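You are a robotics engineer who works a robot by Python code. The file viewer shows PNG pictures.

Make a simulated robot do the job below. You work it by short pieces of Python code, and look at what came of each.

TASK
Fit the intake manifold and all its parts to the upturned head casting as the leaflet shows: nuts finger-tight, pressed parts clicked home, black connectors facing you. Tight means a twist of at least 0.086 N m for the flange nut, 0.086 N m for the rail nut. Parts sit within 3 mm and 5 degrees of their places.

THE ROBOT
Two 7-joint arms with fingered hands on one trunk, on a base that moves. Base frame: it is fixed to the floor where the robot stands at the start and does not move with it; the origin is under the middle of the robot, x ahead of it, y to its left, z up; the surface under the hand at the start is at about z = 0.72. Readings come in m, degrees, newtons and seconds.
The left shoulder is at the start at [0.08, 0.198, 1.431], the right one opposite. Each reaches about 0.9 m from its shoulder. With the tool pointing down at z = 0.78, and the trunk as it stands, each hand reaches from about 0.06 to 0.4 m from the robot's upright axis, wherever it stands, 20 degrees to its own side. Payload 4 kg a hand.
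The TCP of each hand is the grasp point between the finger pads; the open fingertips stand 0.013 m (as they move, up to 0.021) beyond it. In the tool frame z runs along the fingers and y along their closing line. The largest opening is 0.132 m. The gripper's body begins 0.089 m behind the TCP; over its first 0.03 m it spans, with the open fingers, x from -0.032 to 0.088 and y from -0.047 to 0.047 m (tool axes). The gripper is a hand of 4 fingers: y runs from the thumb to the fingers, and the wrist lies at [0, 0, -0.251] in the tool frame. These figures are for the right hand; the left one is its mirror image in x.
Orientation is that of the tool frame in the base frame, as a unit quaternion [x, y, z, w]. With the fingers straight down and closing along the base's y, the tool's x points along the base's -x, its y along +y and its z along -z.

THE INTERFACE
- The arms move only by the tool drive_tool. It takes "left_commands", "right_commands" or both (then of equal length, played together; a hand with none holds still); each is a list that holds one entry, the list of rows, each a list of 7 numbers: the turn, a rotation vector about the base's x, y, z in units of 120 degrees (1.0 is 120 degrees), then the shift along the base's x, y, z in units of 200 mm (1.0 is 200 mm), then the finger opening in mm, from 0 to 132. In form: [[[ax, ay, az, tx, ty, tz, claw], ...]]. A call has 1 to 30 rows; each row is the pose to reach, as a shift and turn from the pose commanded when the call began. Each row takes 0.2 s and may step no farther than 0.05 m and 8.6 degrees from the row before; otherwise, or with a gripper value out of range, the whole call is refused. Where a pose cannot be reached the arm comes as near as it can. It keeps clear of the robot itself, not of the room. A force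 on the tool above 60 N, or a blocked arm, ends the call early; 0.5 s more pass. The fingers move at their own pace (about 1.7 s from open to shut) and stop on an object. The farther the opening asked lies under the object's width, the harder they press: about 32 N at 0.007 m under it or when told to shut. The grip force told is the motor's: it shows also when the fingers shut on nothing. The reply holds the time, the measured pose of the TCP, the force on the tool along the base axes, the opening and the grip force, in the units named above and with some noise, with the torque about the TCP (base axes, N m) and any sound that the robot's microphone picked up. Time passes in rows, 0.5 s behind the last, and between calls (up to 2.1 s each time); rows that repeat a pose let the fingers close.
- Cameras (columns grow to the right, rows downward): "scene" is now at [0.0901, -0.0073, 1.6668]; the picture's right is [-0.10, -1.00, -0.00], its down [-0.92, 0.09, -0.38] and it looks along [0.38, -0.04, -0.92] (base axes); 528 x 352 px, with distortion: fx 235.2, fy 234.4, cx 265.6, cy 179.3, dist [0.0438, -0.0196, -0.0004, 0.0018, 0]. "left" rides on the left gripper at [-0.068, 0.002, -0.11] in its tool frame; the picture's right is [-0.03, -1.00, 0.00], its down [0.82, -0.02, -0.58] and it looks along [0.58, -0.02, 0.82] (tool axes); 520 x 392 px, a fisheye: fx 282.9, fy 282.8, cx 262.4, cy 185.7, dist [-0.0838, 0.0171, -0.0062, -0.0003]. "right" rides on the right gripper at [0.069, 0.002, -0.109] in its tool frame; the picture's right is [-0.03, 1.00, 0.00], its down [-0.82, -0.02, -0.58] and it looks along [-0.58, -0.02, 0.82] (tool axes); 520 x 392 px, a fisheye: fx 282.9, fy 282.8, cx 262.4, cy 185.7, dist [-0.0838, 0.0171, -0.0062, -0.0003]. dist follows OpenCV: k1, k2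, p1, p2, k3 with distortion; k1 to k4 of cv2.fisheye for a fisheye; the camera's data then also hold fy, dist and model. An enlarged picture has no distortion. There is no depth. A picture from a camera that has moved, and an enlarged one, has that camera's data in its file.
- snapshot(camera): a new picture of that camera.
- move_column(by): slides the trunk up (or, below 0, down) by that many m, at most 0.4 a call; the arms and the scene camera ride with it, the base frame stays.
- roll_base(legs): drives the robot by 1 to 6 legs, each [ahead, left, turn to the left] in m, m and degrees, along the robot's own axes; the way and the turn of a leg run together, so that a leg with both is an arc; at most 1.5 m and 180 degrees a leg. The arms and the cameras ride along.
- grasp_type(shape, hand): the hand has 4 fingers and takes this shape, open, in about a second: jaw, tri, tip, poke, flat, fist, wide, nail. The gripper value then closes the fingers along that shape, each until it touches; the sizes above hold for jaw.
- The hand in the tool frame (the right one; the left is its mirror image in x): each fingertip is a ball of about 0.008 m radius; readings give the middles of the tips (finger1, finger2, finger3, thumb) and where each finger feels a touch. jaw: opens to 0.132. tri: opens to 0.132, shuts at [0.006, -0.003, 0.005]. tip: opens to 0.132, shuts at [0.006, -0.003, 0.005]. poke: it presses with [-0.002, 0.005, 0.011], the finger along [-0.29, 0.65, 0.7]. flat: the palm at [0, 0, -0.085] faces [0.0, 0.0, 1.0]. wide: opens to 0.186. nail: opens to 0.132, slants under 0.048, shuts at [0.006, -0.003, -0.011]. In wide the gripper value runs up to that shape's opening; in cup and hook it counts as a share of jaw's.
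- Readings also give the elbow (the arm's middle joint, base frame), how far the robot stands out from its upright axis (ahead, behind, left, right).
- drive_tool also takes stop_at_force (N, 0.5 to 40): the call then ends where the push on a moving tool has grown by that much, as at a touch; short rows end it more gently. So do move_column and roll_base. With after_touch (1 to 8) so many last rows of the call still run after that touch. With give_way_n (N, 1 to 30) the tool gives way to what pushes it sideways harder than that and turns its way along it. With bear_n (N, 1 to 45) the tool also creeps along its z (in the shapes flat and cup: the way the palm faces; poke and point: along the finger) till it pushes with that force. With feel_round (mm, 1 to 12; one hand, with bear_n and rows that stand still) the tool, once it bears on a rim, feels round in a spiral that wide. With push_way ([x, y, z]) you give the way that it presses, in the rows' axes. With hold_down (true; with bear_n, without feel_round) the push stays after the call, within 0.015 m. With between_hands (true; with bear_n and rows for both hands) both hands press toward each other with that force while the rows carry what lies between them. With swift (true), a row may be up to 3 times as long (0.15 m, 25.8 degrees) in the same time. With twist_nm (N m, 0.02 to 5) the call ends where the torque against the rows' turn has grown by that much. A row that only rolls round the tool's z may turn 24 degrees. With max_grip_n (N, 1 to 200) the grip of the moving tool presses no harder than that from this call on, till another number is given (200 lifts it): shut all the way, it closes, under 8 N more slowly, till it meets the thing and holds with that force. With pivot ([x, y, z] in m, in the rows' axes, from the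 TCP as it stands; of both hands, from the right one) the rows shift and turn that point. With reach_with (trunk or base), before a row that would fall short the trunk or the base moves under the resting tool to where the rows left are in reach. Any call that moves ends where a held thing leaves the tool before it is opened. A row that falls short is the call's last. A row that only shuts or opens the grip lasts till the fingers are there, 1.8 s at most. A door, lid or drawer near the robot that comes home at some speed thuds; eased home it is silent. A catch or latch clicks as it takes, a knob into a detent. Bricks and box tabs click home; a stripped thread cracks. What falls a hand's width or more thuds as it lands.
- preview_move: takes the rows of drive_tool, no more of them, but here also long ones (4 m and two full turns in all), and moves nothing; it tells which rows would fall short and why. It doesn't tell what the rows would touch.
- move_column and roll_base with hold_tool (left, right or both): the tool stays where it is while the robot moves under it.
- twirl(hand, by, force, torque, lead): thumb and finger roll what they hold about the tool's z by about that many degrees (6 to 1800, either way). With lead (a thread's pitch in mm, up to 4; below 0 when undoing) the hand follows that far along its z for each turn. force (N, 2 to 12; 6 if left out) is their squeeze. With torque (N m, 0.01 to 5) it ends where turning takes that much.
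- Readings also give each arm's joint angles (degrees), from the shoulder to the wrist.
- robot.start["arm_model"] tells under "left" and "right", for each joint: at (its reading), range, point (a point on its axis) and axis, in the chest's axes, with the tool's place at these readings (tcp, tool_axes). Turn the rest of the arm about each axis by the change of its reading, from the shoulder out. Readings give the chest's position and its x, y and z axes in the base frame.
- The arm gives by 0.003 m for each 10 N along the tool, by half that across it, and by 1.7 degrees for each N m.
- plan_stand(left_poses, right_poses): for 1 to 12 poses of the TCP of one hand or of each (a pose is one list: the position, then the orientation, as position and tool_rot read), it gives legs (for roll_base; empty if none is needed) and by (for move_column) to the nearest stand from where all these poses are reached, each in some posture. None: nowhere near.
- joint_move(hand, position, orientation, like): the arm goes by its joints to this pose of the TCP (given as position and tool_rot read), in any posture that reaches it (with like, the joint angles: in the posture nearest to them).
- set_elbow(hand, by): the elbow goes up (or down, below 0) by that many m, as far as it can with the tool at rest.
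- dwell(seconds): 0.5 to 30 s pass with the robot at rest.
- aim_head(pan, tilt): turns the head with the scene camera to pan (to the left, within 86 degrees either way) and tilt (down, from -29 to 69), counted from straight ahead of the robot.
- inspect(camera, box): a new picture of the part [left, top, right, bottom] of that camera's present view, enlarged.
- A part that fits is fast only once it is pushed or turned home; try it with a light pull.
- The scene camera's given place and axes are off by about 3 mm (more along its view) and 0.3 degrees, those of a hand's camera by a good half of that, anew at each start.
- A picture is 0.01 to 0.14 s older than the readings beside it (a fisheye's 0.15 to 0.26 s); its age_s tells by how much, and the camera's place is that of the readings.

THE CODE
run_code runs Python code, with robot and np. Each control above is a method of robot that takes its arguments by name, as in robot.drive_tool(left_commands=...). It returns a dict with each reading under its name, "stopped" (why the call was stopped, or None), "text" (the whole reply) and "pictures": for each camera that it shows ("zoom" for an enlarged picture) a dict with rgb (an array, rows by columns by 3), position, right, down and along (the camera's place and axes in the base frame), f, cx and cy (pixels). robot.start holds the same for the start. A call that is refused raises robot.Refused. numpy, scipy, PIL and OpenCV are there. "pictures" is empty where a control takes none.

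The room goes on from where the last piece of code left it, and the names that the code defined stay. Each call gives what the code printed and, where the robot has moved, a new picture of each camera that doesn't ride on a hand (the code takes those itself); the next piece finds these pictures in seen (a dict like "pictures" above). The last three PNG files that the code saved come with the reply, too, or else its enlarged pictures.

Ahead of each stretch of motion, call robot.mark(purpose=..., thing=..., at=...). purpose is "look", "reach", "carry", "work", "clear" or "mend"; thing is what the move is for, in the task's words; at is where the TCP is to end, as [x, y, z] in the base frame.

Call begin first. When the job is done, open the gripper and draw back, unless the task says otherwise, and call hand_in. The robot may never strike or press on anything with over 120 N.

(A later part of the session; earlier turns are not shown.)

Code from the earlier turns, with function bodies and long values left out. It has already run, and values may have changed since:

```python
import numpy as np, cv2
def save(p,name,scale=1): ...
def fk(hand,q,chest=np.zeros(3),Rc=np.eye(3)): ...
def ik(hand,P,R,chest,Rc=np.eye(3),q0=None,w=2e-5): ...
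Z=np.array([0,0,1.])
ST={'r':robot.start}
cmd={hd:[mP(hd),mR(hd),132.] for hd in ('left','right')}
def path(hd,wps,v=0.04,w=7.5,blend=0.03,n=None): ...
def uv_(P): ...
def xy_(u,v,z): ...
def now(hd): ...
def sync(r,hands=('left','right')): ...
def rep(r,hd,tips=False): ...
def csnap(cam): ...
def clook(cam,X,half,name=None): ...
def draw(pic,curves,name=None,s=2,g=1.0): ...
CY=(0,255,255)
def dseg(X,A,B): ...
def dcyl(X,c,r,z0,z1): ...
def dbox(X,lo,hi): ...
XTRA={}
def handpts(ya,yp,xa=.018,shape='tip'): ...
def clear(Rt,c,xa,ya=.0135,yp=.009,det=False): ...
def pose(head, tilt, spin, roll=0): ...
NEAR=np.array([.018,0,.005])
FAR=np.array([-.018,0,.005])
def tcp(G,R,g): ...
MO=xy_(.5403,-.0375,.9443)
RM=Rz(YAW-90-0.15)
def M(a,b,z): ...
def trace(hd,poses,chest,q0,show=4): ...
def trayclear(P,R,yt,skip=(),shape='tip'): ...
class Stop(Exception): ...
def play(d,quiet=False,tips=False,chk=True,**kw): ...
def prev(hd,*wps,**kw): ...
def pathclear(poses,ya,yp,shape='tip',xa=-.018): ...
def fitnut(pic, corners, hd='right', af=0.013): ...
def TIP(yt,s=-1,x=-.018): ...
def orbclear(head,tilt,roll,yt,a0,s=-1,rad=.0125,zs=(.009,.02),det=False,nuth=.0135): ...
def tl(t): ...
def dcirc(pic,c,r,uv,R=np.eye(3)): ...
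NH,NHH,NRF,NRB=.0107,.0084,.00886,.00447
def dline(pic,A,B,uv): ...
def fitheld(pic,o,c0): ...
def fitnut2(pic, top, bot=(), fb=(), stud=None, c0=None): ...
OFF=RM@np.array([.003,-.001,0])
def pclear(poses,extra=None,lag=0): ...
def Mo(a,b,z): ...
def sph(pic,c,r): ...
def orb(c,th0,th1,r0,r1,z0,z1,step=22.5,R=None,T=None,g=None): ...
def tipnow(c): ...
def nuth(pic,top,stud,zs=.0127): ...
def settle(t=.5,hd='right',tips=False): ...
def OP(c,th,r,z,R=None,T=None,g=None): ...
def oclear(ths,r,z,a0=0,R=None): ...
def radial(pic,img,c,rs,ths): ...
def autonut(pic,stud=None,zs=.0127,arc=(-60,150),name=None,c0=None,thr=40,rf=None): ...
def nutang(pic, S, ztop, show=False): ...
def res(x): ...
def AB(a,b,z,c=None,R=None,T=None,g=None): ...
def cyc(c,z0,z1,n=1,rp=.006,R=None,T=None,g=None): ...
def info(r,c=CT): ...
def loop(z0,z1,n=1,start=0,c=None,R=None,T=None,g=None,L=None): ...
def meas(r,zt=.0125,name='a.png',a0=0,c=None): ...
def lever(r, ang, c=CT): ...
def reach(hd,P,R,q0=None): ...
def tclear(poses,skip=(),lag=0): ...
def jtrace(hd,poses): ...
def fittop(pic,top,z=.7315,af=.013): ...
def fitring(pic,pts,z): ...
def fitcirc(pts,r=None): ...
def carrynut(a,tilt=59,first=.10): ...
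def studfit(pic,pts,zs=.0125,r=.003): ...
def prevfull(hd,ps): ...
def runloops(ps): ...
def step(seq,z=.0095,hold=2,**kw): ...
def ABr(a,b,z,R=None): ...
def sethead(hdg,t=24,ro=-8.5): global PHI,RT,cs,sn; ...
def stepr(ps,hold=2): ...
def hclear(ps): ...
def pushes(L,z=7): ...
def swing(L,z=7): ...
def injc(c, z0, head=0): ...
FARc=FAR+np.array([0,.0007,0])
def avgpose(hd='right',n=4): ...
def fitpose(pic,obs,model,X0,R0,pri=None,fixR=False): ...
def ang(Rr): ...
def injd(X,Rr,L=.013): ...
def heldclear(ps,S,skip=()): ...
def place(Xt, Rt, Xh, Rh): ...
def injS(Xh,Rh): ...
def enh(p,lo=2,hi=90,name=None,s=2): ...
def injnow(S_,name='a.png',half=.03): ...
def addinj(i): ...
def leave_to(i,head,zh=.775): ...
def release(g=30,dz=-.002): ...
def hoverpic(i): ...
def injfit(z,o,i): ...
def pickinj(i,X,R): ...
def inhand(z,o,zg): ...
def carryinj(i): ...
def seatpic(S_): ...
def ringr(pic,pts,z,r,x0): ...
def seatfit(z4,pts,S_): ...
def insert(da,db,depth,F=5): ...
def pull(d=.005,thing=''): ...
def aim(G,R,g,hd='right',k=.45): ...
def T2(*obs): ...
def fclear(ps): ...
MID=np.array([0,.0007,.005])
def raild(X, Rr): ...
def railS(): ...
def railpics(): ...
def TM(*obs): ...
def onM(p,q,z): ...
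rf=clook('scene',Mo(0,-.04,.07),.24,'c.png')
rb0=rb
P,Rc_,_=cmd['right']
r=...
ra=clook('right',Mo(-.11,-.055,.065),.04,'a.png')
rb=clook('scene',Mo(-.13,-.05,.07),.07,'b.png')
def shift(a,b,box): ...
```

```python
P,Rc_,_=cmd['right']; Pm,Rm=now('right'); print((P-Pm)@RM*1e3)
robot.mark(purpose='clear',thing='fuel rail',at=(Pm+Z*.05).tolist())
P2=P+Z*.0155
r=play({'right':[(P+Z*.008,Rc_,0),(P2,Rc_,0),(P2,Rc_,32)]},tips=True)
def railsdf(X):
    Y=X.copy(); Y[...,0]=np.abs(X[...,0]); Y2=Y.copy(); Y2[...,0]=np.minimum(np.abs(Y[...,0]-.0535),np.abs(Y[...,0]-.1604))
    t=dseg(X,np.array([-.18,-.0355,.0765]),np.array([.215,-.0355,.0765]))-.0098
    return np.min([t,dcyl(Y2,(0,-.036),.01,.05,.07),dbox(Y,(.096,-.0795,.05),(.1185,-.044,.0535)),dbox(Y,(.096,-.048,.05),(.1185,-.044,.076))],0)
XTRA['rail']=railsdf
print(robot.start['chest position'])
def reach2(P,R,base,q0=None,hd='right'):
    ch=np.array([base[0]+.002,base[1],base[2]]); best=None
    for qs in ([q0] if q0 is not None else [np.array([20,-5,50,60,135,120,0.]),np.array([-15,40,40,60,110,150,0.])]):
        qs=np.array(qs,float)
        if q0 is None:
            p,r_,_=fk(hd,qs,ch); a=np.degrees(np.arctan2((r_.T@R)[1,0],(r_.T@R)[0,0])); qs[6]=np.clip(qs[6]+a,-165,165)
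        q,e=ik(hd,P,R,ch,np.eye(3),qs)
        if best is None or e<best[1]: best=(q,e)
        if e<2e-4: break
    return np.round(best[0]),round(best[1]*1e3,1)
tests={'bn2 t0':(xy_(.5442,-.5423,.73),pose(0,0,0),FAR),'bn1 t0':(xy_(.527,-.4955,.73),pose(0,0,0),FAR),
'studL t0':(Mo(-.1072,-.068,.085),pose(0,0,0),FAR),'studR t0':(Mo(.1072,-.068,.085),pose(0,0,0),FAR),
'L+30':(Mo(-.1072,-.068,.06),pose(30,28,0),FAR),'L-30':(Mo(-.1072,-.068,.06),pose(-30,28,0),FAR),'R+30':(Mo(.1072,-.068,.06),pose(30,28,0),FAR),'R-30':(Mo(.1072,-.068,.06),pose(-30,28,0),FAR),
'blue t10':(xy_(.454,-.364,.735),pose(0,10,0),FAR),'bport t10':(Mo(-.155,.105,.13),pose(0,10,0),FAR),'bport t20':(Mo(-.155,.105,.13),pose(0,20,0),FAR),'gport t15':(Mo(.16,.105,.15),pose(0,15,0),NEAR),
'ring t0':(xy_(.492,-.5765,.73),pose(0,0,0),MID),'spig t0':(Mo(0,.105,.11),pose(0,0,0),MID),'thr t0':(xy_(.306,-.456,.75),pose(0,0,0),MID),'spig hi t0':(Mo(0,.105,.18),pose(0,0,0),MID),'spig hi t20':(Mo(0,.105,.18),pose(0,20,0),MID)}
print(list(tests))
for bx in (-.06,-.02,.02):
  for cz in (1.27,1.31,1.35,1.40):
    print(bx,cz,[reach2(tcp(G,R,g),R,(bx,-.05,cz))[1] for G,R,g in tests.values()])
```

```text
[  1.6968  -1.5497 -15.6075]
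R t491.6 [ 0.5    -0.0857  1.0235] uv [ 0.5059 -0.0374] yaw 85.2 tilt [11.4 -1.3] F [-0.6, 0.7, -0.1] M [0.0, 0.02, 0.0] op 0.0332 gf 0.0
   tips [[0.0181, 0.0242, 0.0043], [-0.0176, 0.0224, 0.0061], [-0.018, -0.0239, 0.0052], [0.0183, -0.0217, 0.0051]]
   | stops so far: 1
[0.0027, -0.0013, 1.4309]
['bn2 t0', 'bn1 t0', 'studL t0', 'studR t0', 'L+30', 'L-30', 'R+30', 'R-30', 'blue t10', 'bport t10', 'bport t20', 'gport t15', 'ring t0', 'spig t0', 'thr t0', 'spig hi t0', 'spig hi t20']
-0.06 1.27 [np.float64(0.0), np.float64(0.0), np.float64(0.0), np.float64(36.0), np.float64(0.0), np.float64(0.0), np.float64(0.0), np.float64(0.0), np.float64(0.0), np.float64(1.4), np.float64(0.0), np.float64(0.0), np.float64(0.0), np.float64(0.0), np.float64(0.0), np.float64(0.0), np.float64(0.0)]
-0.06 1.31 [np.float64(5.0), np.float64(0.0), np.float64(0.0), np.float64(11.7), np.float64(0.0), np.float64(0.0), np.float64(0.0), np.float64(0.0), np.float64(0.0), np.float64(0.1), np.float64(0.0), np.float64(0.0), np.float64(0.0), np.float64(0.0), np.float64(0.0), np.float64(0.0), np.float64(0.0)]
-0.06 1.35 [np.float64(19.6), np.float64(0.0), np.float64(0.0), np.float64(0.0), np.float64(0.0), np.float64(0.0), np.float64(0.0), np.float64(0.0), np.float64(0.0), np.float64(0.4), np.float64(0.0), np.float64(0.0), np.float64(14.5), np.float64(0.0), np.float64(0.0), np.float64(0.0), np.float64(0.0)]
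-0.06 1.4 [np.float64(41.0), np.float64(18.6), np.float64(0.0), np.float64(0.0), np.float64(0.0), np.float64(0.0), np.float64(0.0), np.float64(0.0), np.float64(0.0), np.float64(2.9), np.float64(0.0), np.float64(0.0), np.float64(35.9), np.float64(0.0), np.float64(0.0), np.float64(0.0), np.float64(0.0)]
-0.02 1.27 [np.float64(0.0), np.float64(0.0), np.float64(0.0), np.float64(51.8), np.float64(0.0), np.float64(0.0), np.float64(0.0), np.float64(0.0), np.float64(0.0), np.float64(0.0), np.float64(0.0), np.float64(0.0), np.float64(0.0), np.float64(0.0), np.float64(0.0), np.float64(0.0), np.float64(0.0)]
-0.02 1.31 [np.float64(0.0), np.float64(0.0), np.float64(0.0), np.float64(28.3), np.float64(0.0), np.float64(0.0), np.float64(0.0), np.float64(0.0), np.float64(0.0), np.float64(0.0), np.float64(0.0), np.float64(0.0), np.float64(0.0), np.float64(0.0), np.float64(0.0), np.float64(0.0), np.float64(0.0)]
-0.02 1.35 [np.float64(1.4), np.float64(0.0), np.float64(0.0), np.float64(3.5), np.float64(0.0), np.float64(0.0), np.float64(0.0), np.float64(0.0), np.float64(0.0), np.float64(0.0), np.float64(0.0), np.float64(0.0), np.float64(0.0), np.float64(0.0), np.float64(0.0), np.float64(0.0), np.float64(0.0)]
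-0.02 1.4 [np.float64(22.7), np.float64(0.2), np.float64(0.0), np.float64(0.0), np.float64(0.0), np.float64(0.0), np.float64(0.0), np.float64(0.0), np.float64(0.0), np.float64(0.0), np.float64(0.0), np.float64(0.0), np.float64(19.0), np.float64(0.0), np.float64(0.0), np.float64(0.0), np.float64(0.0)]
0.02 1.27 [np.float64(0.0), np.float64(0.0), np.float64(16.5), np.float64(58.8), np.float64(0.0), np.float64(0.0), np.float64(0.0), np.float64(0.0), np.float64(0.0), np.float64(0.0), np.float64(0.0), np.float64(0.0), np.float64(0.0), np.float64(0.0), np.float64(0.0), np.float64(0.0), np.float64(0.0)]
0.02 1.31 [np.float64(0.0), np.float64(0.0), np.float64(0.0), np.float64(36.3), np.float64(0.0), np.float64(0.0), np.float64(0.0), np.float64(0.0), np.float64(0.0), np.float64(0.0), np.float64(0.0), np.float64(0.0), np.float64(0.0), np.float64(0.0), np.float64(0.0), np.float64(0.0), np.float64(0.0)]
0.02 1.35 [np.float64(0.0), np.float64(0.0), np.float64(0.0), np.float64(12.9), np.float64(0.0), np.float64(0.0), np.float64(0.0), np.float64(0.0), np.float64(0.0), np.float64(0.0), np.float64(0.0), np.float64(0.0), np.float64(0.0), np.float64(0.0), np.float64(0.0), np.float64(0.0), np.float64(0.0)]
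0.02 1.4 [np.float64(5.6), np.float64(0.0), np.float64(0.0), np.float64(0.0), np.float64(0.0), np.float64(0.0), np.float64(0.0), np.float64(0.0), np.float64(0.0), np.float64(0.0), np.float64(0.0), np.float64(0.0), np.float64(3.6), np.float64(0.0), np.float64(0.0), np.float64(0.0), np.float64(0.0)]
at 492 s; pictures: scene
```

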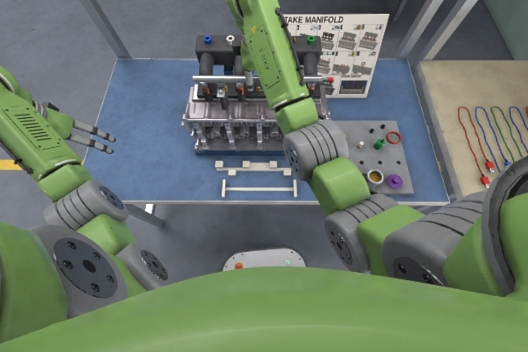

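```python
print(ST['r']['clock'],cmd['right'][0],now('right')[0])
sel=['bn2 t0','ring t0','studL t0','studR t0','bport t10','bport t20','spig t0','thr t0']
tests['studR t5']=(Mo(.1072,-.068,.08),pose(0,5,0),FAR); tests['bn2 t5']=(xy_(.5442,-.5423,.73),pose(-20,5,0),FAR); sel+=['studR t5','bn2 t5']
print(sel)
import time; t0=time.time()
for bx,by in ((-.06,-.10),(-.06,-.15),(-.02,-.10),(-.02,-.15),(.01,-.10),(.01,-.15)):
  for cz in (1.32,1.35,1.38):
    print(bx,by,cz,[float(reach2(tcp(*tests[k]),tests[k][1],(bx,by,cz))[1]) for k in sel])
print(time.time()-t0)
```

```text
491.6 [ 0.499  -0.0883  1.0236] [ 0.5    -0.0857  1.0235]
['bn2 t0', 'ring t0', 'studL t0', 'studR t0', 'bport t10', 'bport t20', 'spig t0', 'thr t0', 'studR t5', 'bn2 t5']
-0.06 -0.1 1.32 [0.0, 0.0, 0.0, 0.0, 15.7, 0.0, 0.2, 0.0, 0.0, 0.0]
-0.06 -0.1 1.35 [2.8, 0.0, 0.0, 0.0, 16.1, 0.0, 1.0, 0.0, 0.0, 0.0]
-0.06 -0.1 1.38 [15.2, 8.2, 0.0, 0.0, 17.4, 0.0, 2.6, 0.0, 0.0, 3.0]
-0.06 -0.15 1.32 [0.0, 0.0, 0.0, 0.0, 33.2, 13.6, 10.6, 0.0, 0.0, 0.0]
-0.06 -0.15 1.35 [0.0, 0.0, 0.0, 0.0, 33.7, 14.5, 11.3, 0.0, 0.0, 0.0]
-0.06 -0.15 1.38 [0.6, 0.0, 0.0, 0.0, 35.1, 16.3, 12.9, 0.0, 0.0, 0.0]
-0.02 -0.1 1.32 [0.0, 0.0, 0.0, 18.8, 0.0, 0.0, 0.0, 0.0, 3.2, 0.0]
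-0.02 -0.1 1.35 [0.0, 0.0, 0.0, 0.0, 0.0, 0.0, 0.0, 0.0, 0.0, 0.0]
-0.02 -0.1 1.38 [0.0, 0.0, 0.0, 0.0, 0.0, 0.0, 0.0, 0.0, 0.0, 0.0]
-0.02 -0.15 1.32 [0.0, 0.0, 0.0, 12.0, 12.8, 0.0, 0.0, 0.0, 0.0, 0.0]
-0.02 -0.15 1.35 [0.0, 0.0, 0.0, 0.0, 13.2, 0.0, 0.0, 0.0, 0.0, 0.0]
-0.02 -0.15 1.38 [0.0, 0.0, 0.0, 0.0, 14.5, 0.0, 0.0, 0.0, 0.0, 0.0]
0.01 -0.1 1.32 [0.0, 0.0, 0.0, 27.0, 0.0, 0.0, 0.0, 0.0, 10.6, 0.0]
0.01 -0.1 1.35 [0.0, 0.0, 0.0, 8.8, 0.0, 0.0, 0.0, 0.0, 0.0, 0.0]
0.01 -0.1 1.38 [0.0, 0.0, 0.0, 0.0, 0.0, 0.0, 0.0, 0.0, 0.0, 0.0]
0.01 -0.15 1.32 [0.0, 0.0, 0.0, 22.5, 0.0, 0.0, 0.0, 0.0, 7.3, 0.0]
0.01 -0.15 1.35 [0.0, 0.0, 0.0, 3.8, 0.0, 0.0, 0.0, 0.0, 0.0, 0.0]
0.01 -0.15 1.38 [0.0, 0.0, 0.0, 0.0, 0.0, 0.0, 0.0, 0.0, 0.0, 0.0]
52.88913822174072
at 492 s; pictures: none, as the robot has not moved
```

```python
sv=XTRA.copy()
def strokeclear(G,R,g):
    yt=g/2000+.008; H=handpts(yt,yt,-.018); P=tcp(G,R,FARc); W=(H[:,:3]@R.T+P-OFF-MO)@RM
    tube_=dseg(W,np.array([-.18,-.0355,.0765]),np.array([.215,-.0355,.0765]))-.0098-H[:,3]
    Y=W.copy(); Y[:,0]=np.abs(Y[:,0]); leg=dbox(Y,(.096,-.048,.05),(.1185,-.044,.076))-H[:,3]
    return round(float(tube_.min())*1e3,1),round(float(leg.min())*1e3,1)
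for t in (0,10,20,28,35):
    print(t,[(hh,strokeclear(Mo(-.1072,-.067,.0635),pose(hh,t,0),18)) for hh in (0,15,25,30,35,40)])
zq=clook('scene',xy_(.535,-.52,.725),.05)
```

```text
0 [(0, (12.9, 11.7)), (15, (4.8, 7.5)), (25, (-0.3, 4.4)), (30, (-2.7, 2.8)), (35, (-4.9, 0.9)), (40, (-7.0, -0.9))]
10 [(0, (15.0, 11.7)), (15, (7.7, 7.5)), (25, (2.4, 4.4)), (30, (-0.1, 2.9)), (35, (-2.6, 1.4)), (40, (-4.8, -0.1))]
20 [(0, (16.1, 11.7)), (15, (10.0, 7.5)), (25, (5.0, 4.4)), (30, (2.3, 2.9)), (35, (-0.4, 1.4)), (40, (-2.9, -0.1))]
28 [(0, (16.2, 11.7)), (15, (11.2, 7.5)), (25, (6.6, 4.4)), (30, (4.1, 2.9)), (35, (1.3, 1.4)), (40, (-1.4, -0.1))]
35 [(0, (16.2, 11.7)), (15, (11.9, 7.5)), (25, (7.9, 4.4)), (30, (5.4, 2.9)), (35, (2.7, 1.4)), (40, (-0.1, -0.1))]
(pic, top, z=0.7315, af=0.013)
at 492 s; pictures: 1428_zoom.png
```

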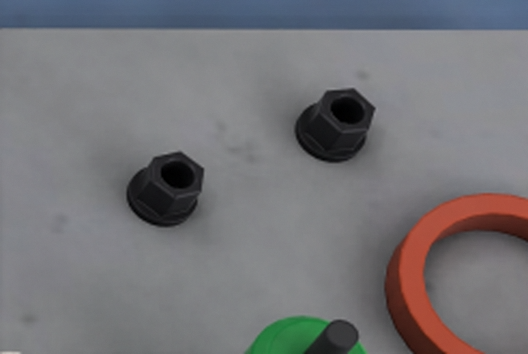

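```python
print(NH,NHH,NRF,NRB)
n1,a1=fittop(zq,[(379,297),(428,332),(420,376),(366,388),(322,354),(328,308)],z=.7205+NH)
n2,a2=fittop(zq,[(724,171),(769,210),(756,251),(700,259),(660,220),(671,177)],z=.7205+NH)
P,Rc_,_=cmd['right']
wps=[(P-Rc_[:,2]*.05,Rc_,32),(xy_(.45,-.16,1.085),pose(0,20,65),30),(xy_(.40,-.36,.99),pose(0,14,20),28),(xy_(.405,-.445,.86),pose(-10,6,0),26)]
ps=path('right',wps,v=.04,blend=.03)
print(len(ps),[pclear([q])[0] for q in ps[:10]],min(fclear(ps)),tclear(ps)); print(np.round(jtrace('right',ps))[::2]); print(prevfull('right',ps))
```

```text
0.0107 0.0084 0.00886 0.00447
top [ 0.5269 -0.4985  0.7312] corner heading -1456.3 res 0.9
top [ 0.5467 -0.5465  0.7312] corner heading 337.1 res 1.0
17 [10.8, 32.4, 38.4, 44.0, 51.1, 49.3, 40.7, 35.8, 41.0, 65.8] 66.3 (65.1, 10, 'casting')
[[-19.  21.  58.  42. 118. 143. -35.   0.]
 [-16.  10.  72.  46. 112. 151. -36.   0.]
 [-10.  -4.  79.  59. 110. 154. -31.   0.]
 [ -1. -12.  78.  68. 111. 156. -26.   0.]
 [  8. -15.  73.  75. 113. 156. -20.   0.]
 [ 19. -15.  66.  78. 117. 156. -13.   0.]
 [ 25. -11.  58.  77. 125. 147.   1.   0.]
 [ 29.  -4.  46.  73. 131. 137.  18.   0.]
 [ 31.   0.  42.  67. 135. 129.  28.   0.]]
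every row is in reach
right fingertips at the last pose, as now bent (base frame): [[0.351, -0.451, 0.853], [0.385, -0.461, 0.856], [0.372, -0.507, 0.856], [0.337, -0.496, 0.853]]
at 492 s; pictures: scene
```

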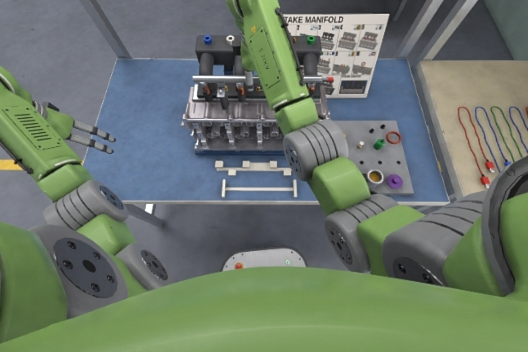

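```python
wps[-1]=(xy_(.40,-.462,.815),pose(-16,4,0),24); wps[-2]=(xy_(.40,-.37,.99),pose(0,14,20),28)
ps=path('right',wps,v=.042,blend=.03); print(tclear(ps))
r=play({'right':ps})
robot.mark(purpose='reach',thing='first rail nut',at=(n1+Z*.003).tolist())
zs1=clook('scene',Mo(0,-.04,.06),.23,'a.png')
r=robot.move_column(by=1.365-r['chest position'][2]); sync(r); print(r['stopped'],r['chest position'])
r=robot.roll_base(legs=[[.104,-.041,0]]); sync(r); rep(r,'right'); rep(r,'left'); print(r['robot x, y, heading'],r['chest position'],r['stopped'])
save(csnap('right'),'r.png',2); save(csnap('left'),'l.png',2)
```

```text
(51.2, 17, 'nip')
R t496.0 [ 0.3558 -0.4981  0.8155] uv [ 0.4019 -0.4617] yaw -21.6 tilt [ 3.6 -1.1] F [0.0, 0.8, -0.3] M [0.0, 0.03, 0.01] op 0.0254 gf 0.0
   | stops so far: 1
None [-0.1182, -0.0522, 1.3634]
R t499.1 [ 0.4614 -0.5376  0.8653] uv [ 0.5108 -0.4909] yaw -21.6 tilt [ 3.6 -1.2] F [-0.8, -0.7, 1.0] M [-0.02, 0.04, 0.01] op 0.0254 gf 0.0
   | stops so far: 1
L t499.1 [0.4762 0.3875 1.0009] uv [0.4369 0.4314] yaw 175.2 tilt [ 5.1 -0.5] F [0.4, 0.3, -0.1] M [-0.01, -0.03, -0.01] op 0.131 gf 0.1
   | stops so far: 1
[-0.0181, -0.0915, 0.0] [-0.0117, -0.0936, 1.3648] None
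at 499 s; pictures: scene, a.png, r.png, l.png
```

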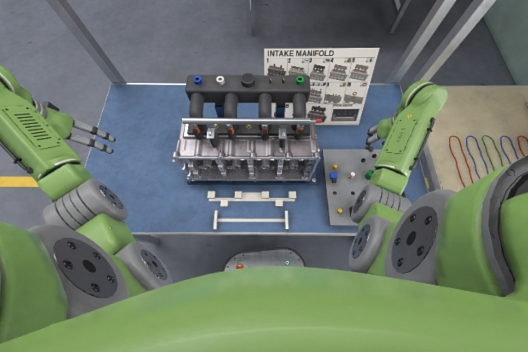

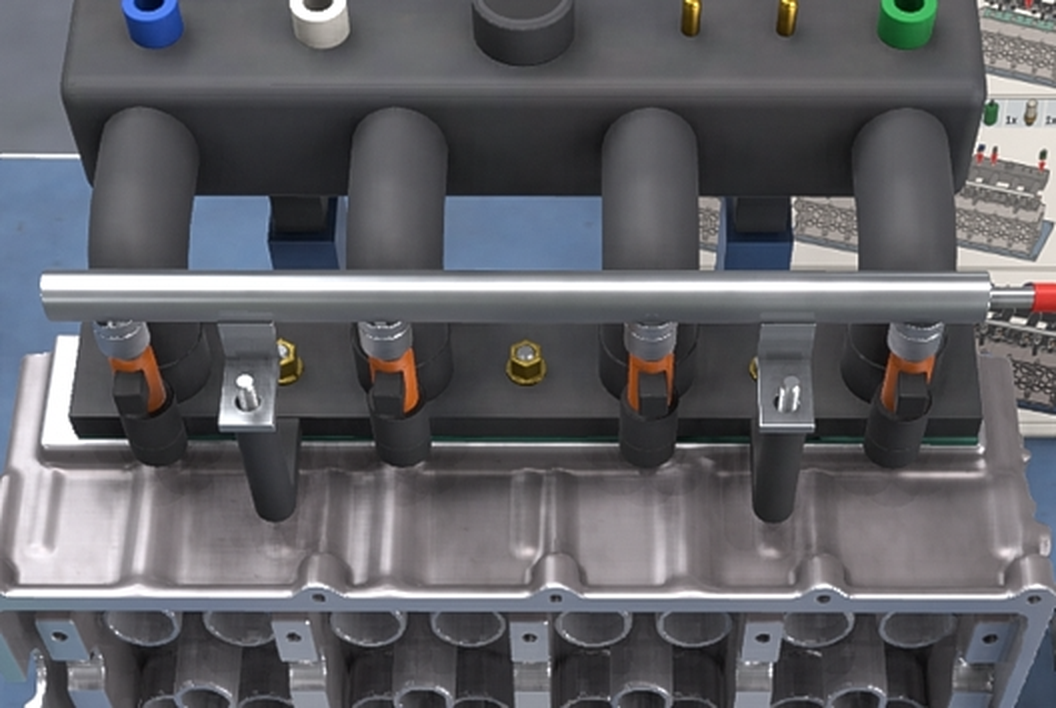

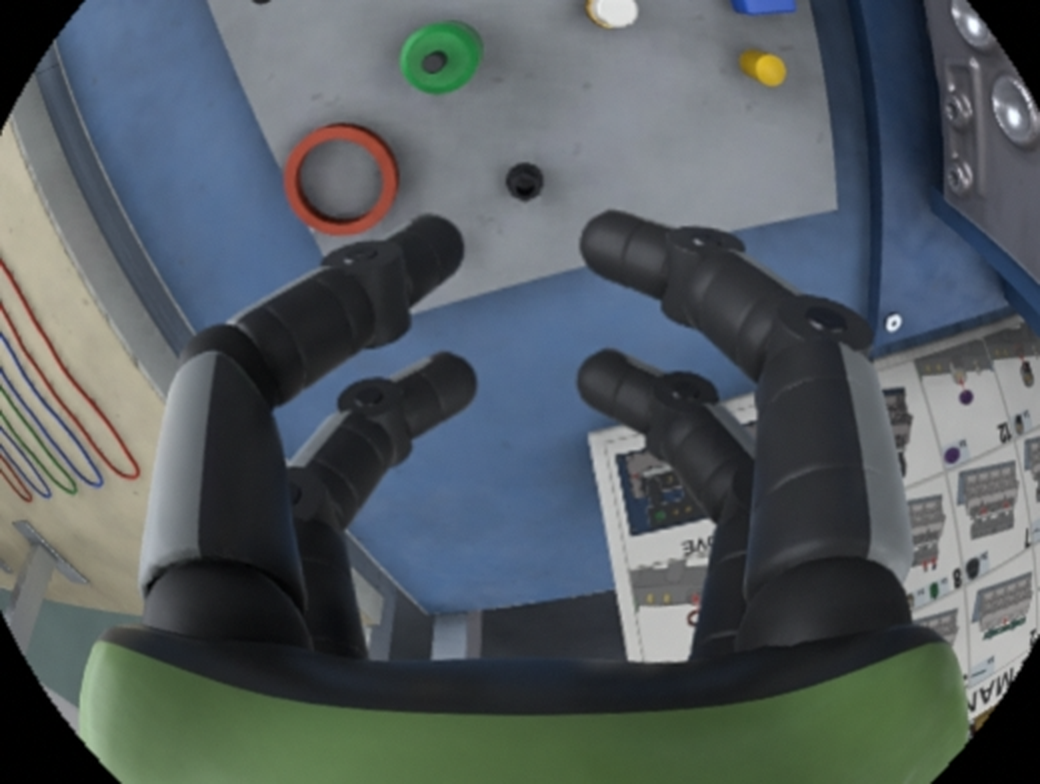

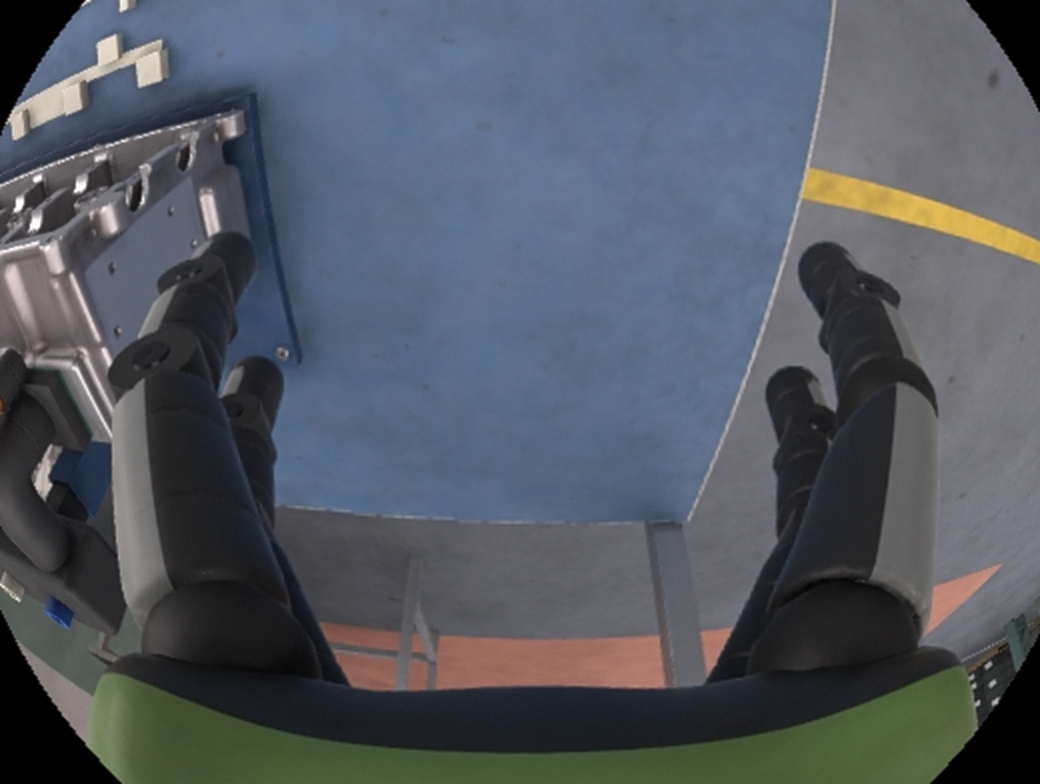

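```python
zn=clook('right',n1,.02); enh(zn,0.5,75,'a.png')
zsL=clook('scene',Mo(-.1072,-.067,.06),.05,'b.png'); zsR=clook('scene',Mo(.1072,-.067,.06),.05,'c.png')
zT=clook('right',xy_(.47,-.50,.735),.09); 
```

```text
at 499 s; pictures: a.png, b.png, c.png
```

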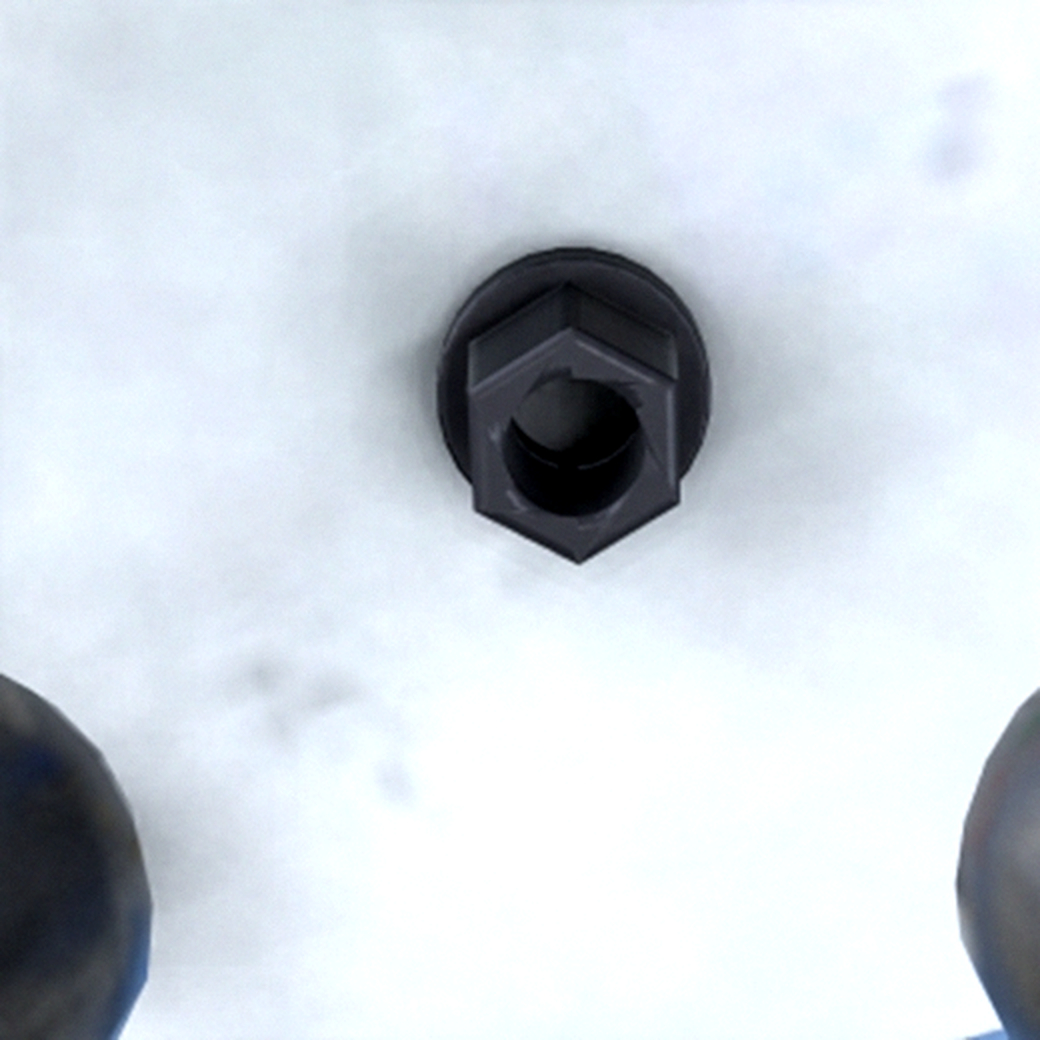

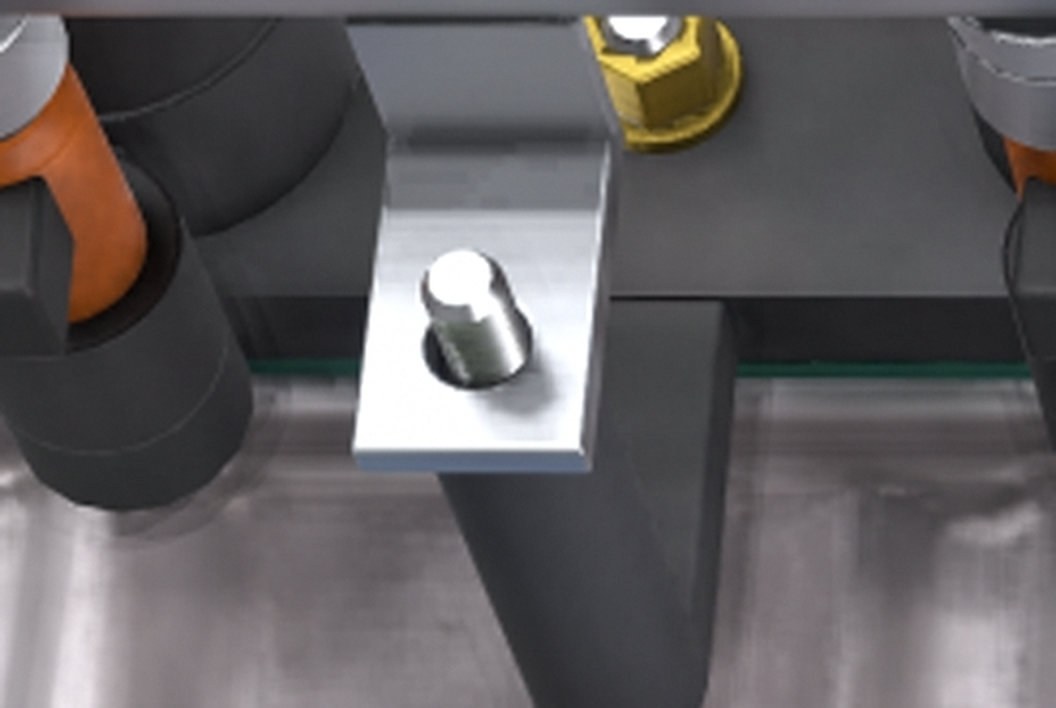

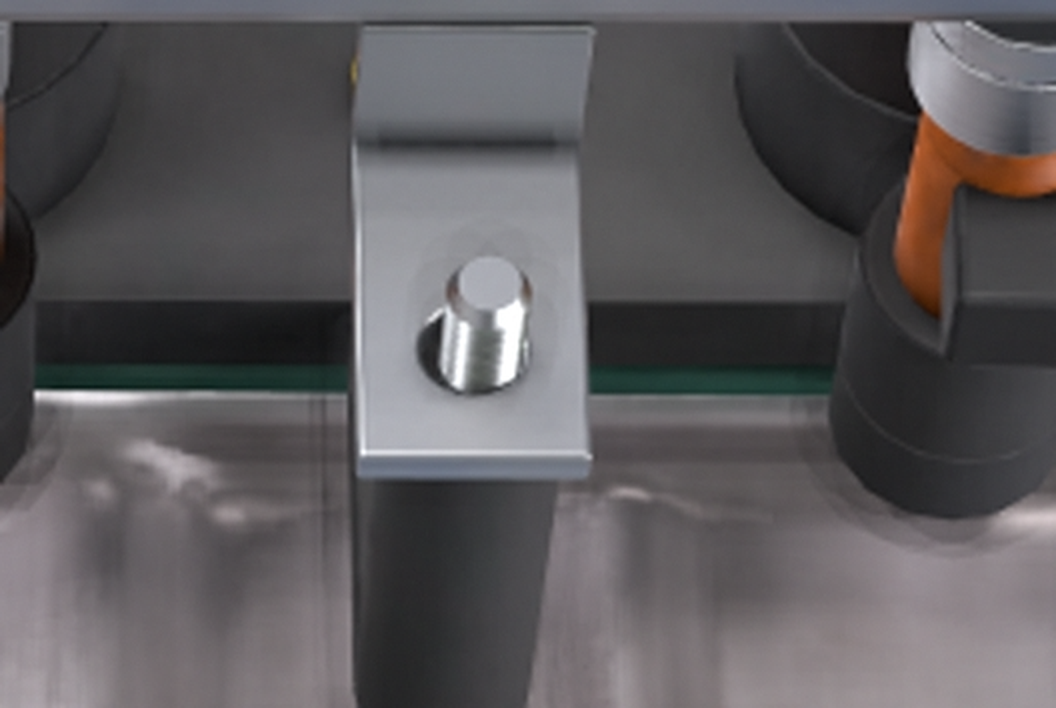

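```python
n1,a1=fittop(zn,[(578,563),(476,511),(470,390),(571,326),(676,381),(681,501)],z=.7205+NH); a1=(a1+30)%60-30; print(a1)
print('studs (scene)',onM(zsL,(461,277),.0645),onM(zsR,(489,283),.0645))
RN=pose(a1,0,0); G=np.r_[n1[:2],.7205+.009]
P,Rc_=aim(G+Z*.016,RN,FARc)
ps=path('right',[(P+Z*.03,Rc_,24),(P,Rc_,23)],v=.035); print(tclear(ps,skip=('bnut1',)),prevfull('right',ps+[(P-Z*.02,Rc_,23)])[:60])
r=play({'right':ps+[ps[-1]]*2},tips=True)
def nutpic(c,name='a.png',half=.025):
    z=clook('right',c,half); Pm,Rm=now('right'); e=enh(z,0.5,80)
    draw(e,[(sph(z,Pm+Rm@(np.array(t)+[0,.0007,0]),.008),CY) for t in ST['r']['right_fingertips']],name); return z
zn=nutpic(n1); print(cmd['right'][0]-now('right')[0],uv_(now('right')[0]+now('right')[1]@FARc))
```

```text
top [ 0.525  -0.4948  0.7312] corner heading -375.3 res 1.0
-15.310537336086384
studs (scene) [-111.7  -64.6   64.5] [104.6 -64.8  64.5]
(6.8, 4, 'green') every row is in reach
right fingertips at the last pose, as 
R t500.6 [ 0.4588 -0.5361  0.7522] uv [ 0.5081 -0.4896] yaw -20.9 tilt [ 0.2 -0.1] F [-0.3, -1.0, -0.1] M [-0.03, 0.0, -0.03] op 0.024 gf 0.1
   tips [[0.0179, 0.0188, 0.0052], [-0.0177, 0.0204, 0.0046], [-0.0182, -0.019, 0.0049], [0.0189, -0.0196, 0.005]]
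   | right_mean force: [0.26, 0.24, -0.46] | stops so far: 1
[-0.0008 -0.001  -0.0017] [ 0.5257 -0.4937  0.7473]
at 501 s; pictures: scene, a.png
```

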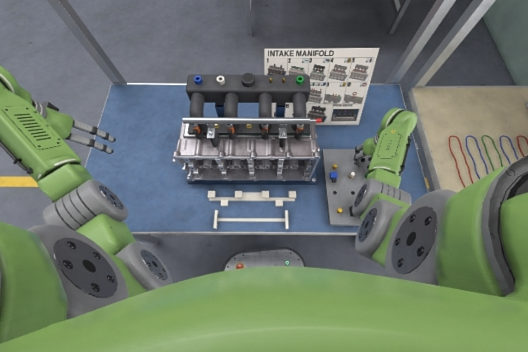

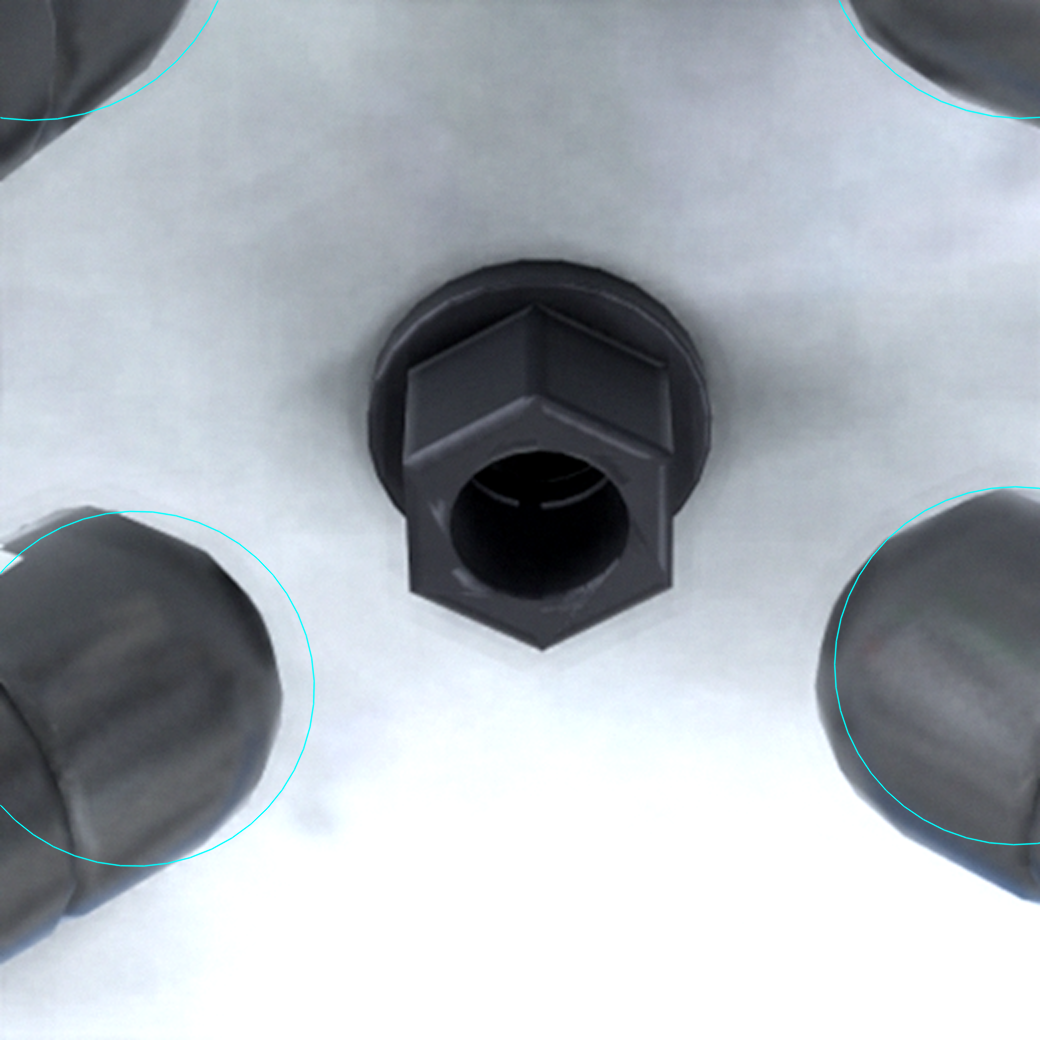

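```python
n1b,_=fittop(zn,[(542,650),(411,591),(405,463),(537,396),(671,459),(672,587)],z=.7205+NH)
FARn=FAR+np.array([0,.0003,0])
G=np.r_[(n1b[:2]*.6+n1[:2]*.4),.7205+.008]
P,Rc_=aim(G,RN,FARn,k=.6)
r=play({'right':[(P+Z*d,Rc_,22) for d in (.012,.007,.003,0,-.002,-.004,-.004)]},stop_at_force=3,tips=True)
zn=nutpic(n1); print(cmd['right'][0]-now('right')[0],uv_(now('right')[0]+now('right')[1]@FARn),uv_(G))
```

```text
top [ 0.5281 -0.4953  0.7312] corner heading 344.3 res 0.8
R t502.4 [ 0.4581 -0.538   0.7347] uv [ 0.5075 -0.4916] yaw -20.8 tilt [-0.3  0.2] F [0.3, -0.3, 0.6] M [-0.02, 0.02, 0.03] op 0.0227 gf 0.1
   tips [[0.0179, 0.0188, 0.0052], [-0.0174, 0.0188, 0.0055], [-0.0182, -0.019, 0.0049], [0.0189, -0.0189, 0.0047]]
   | right_touch: [-, -, [-0.022, -0.0186, 0.0147], -] | stops so far: 1 | stopped in row 6 (right hand): the force on the tool changed by as much as was asked; the commanded pose now lies on the row's line, as far along as the tool got
[-0. -0. -0.] [ 0.525  -0.4961  0.7296] [ 0.5268 -0.4951  0.7285]
at 502 s; pictures: scene, a.png
```

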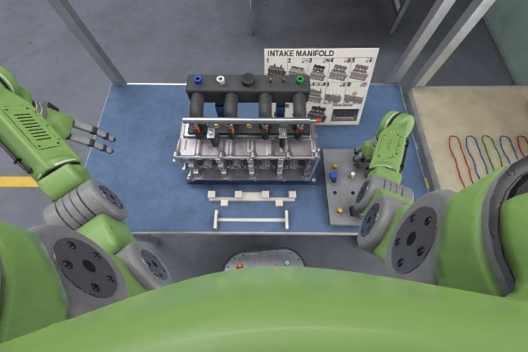

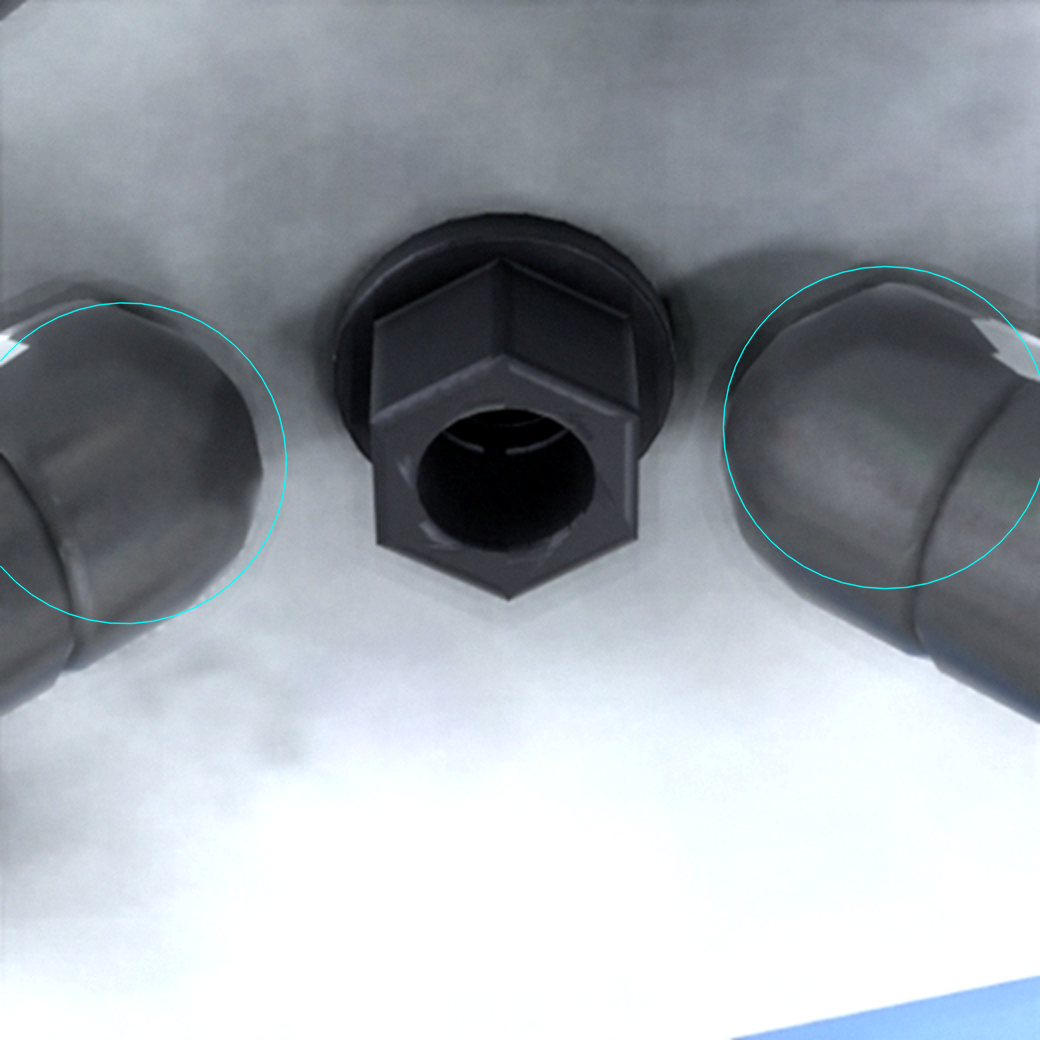

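```python
P,Rc_,_=cmd['right']; P2=P-Rc_[:,0]*.0011+Rc_[:,1]*.0006
r=play({'right':[(P2+Z*.0005,Rc_,22),(P2-Z*.002,Rc_,20),(P2-Z*.002,Rc_,0),(P2-Z*.002,Rc_,0),(P2-Z*.002,Rc_,0)]},max_grip_n=10,tips=True)
zn=nutpic(n1); print(uv_(now('right')[0]+now('right')[1]@FARn))
```

```text
R t508.3 [ 0.4588 -0.537   0.7335] uv [ 0.5082 -0.4905] yaw -20.8 tilt [-0.3  0.2] F [0.6, 0.2, 2.1] M [-0.01, -0.01, 0.0] op 0.0133 gf 9.7
   tips [[0.0174, 0.0056, 0.0002], [-0.018, 0.0113, 0.0026], [-0.0174, -0.0117, 0.0031], [0.0184, -0.0074, 0.0022]]
   | right_mean force: [0.26, -0.35, 2.09] | right_touch: [-, [-0.0188, 0.0067, 0.0043], [-0.0191, -0.0071, 0.0047], -] | stops so far: 1
[ 0.5256 -0.495   0.7284]
at 510 s; pictures: scene, a.png
```

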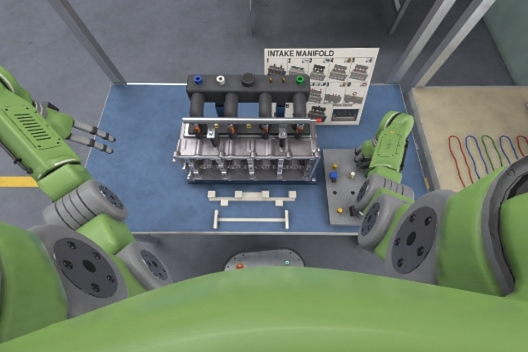

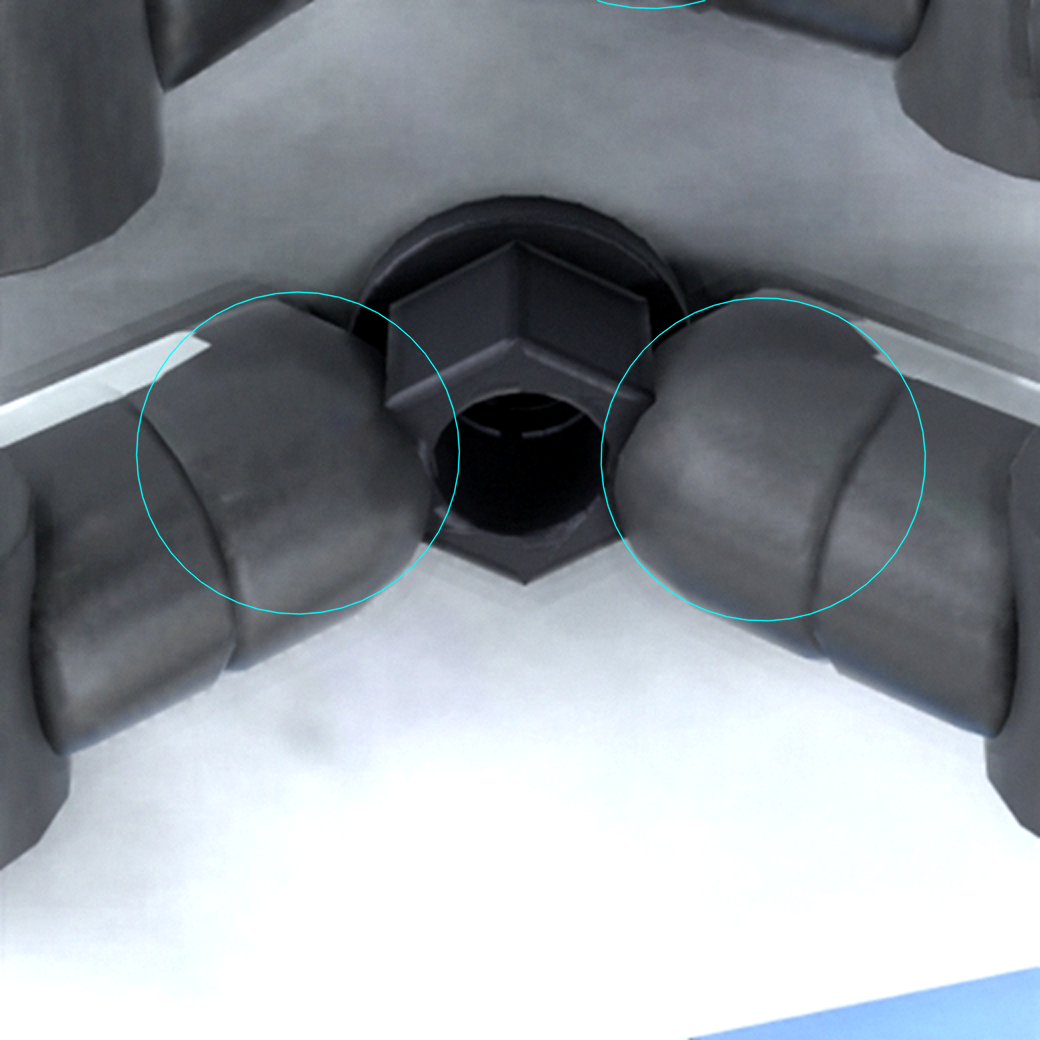

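```python
robot.mark(purpose='carry',thing='first rail nut',at=tcp(Mo(-.1072,-.067,.068),pose(0,0,0),FARn).tolist())
P,Rc_,_=cmd['right']
r=play({'right':[(P+Z*d,Rc_,0) for d in (.002,.005,.009,.009)]},tips=True)
Pm,Rm=now('right'); zn=nutpic(Pm+Rm@FARn); print(uv_(Pm+Rm@FARn))
```

```text
R t511.1 [ 0.4579 -0.5371  0.7421] uv [ 0.5073 -0.4907] yaw -20.8 tilt [-0.3  0.3] F [0.9, 0.8, 0.5] M [0.02, 0.01, -0.02] op 0.0131 gf 9.5
   tips [[0.0174, 0.0056, 0.0002], [-0.018, 0.0113, 0.0026], [-0.0182, -0.0123, 0.0045], [0.0184, -0.0074, 0.0022]]
   | right_touch: [-, [-0.0174, 0.0064, 0.0034], [-0.0183, -0.0061, 0.0042], -] | stops so far: 1
[ 0.5247 -0.4952  0.7369]
at 512 s; pictures: scene, a.png
```

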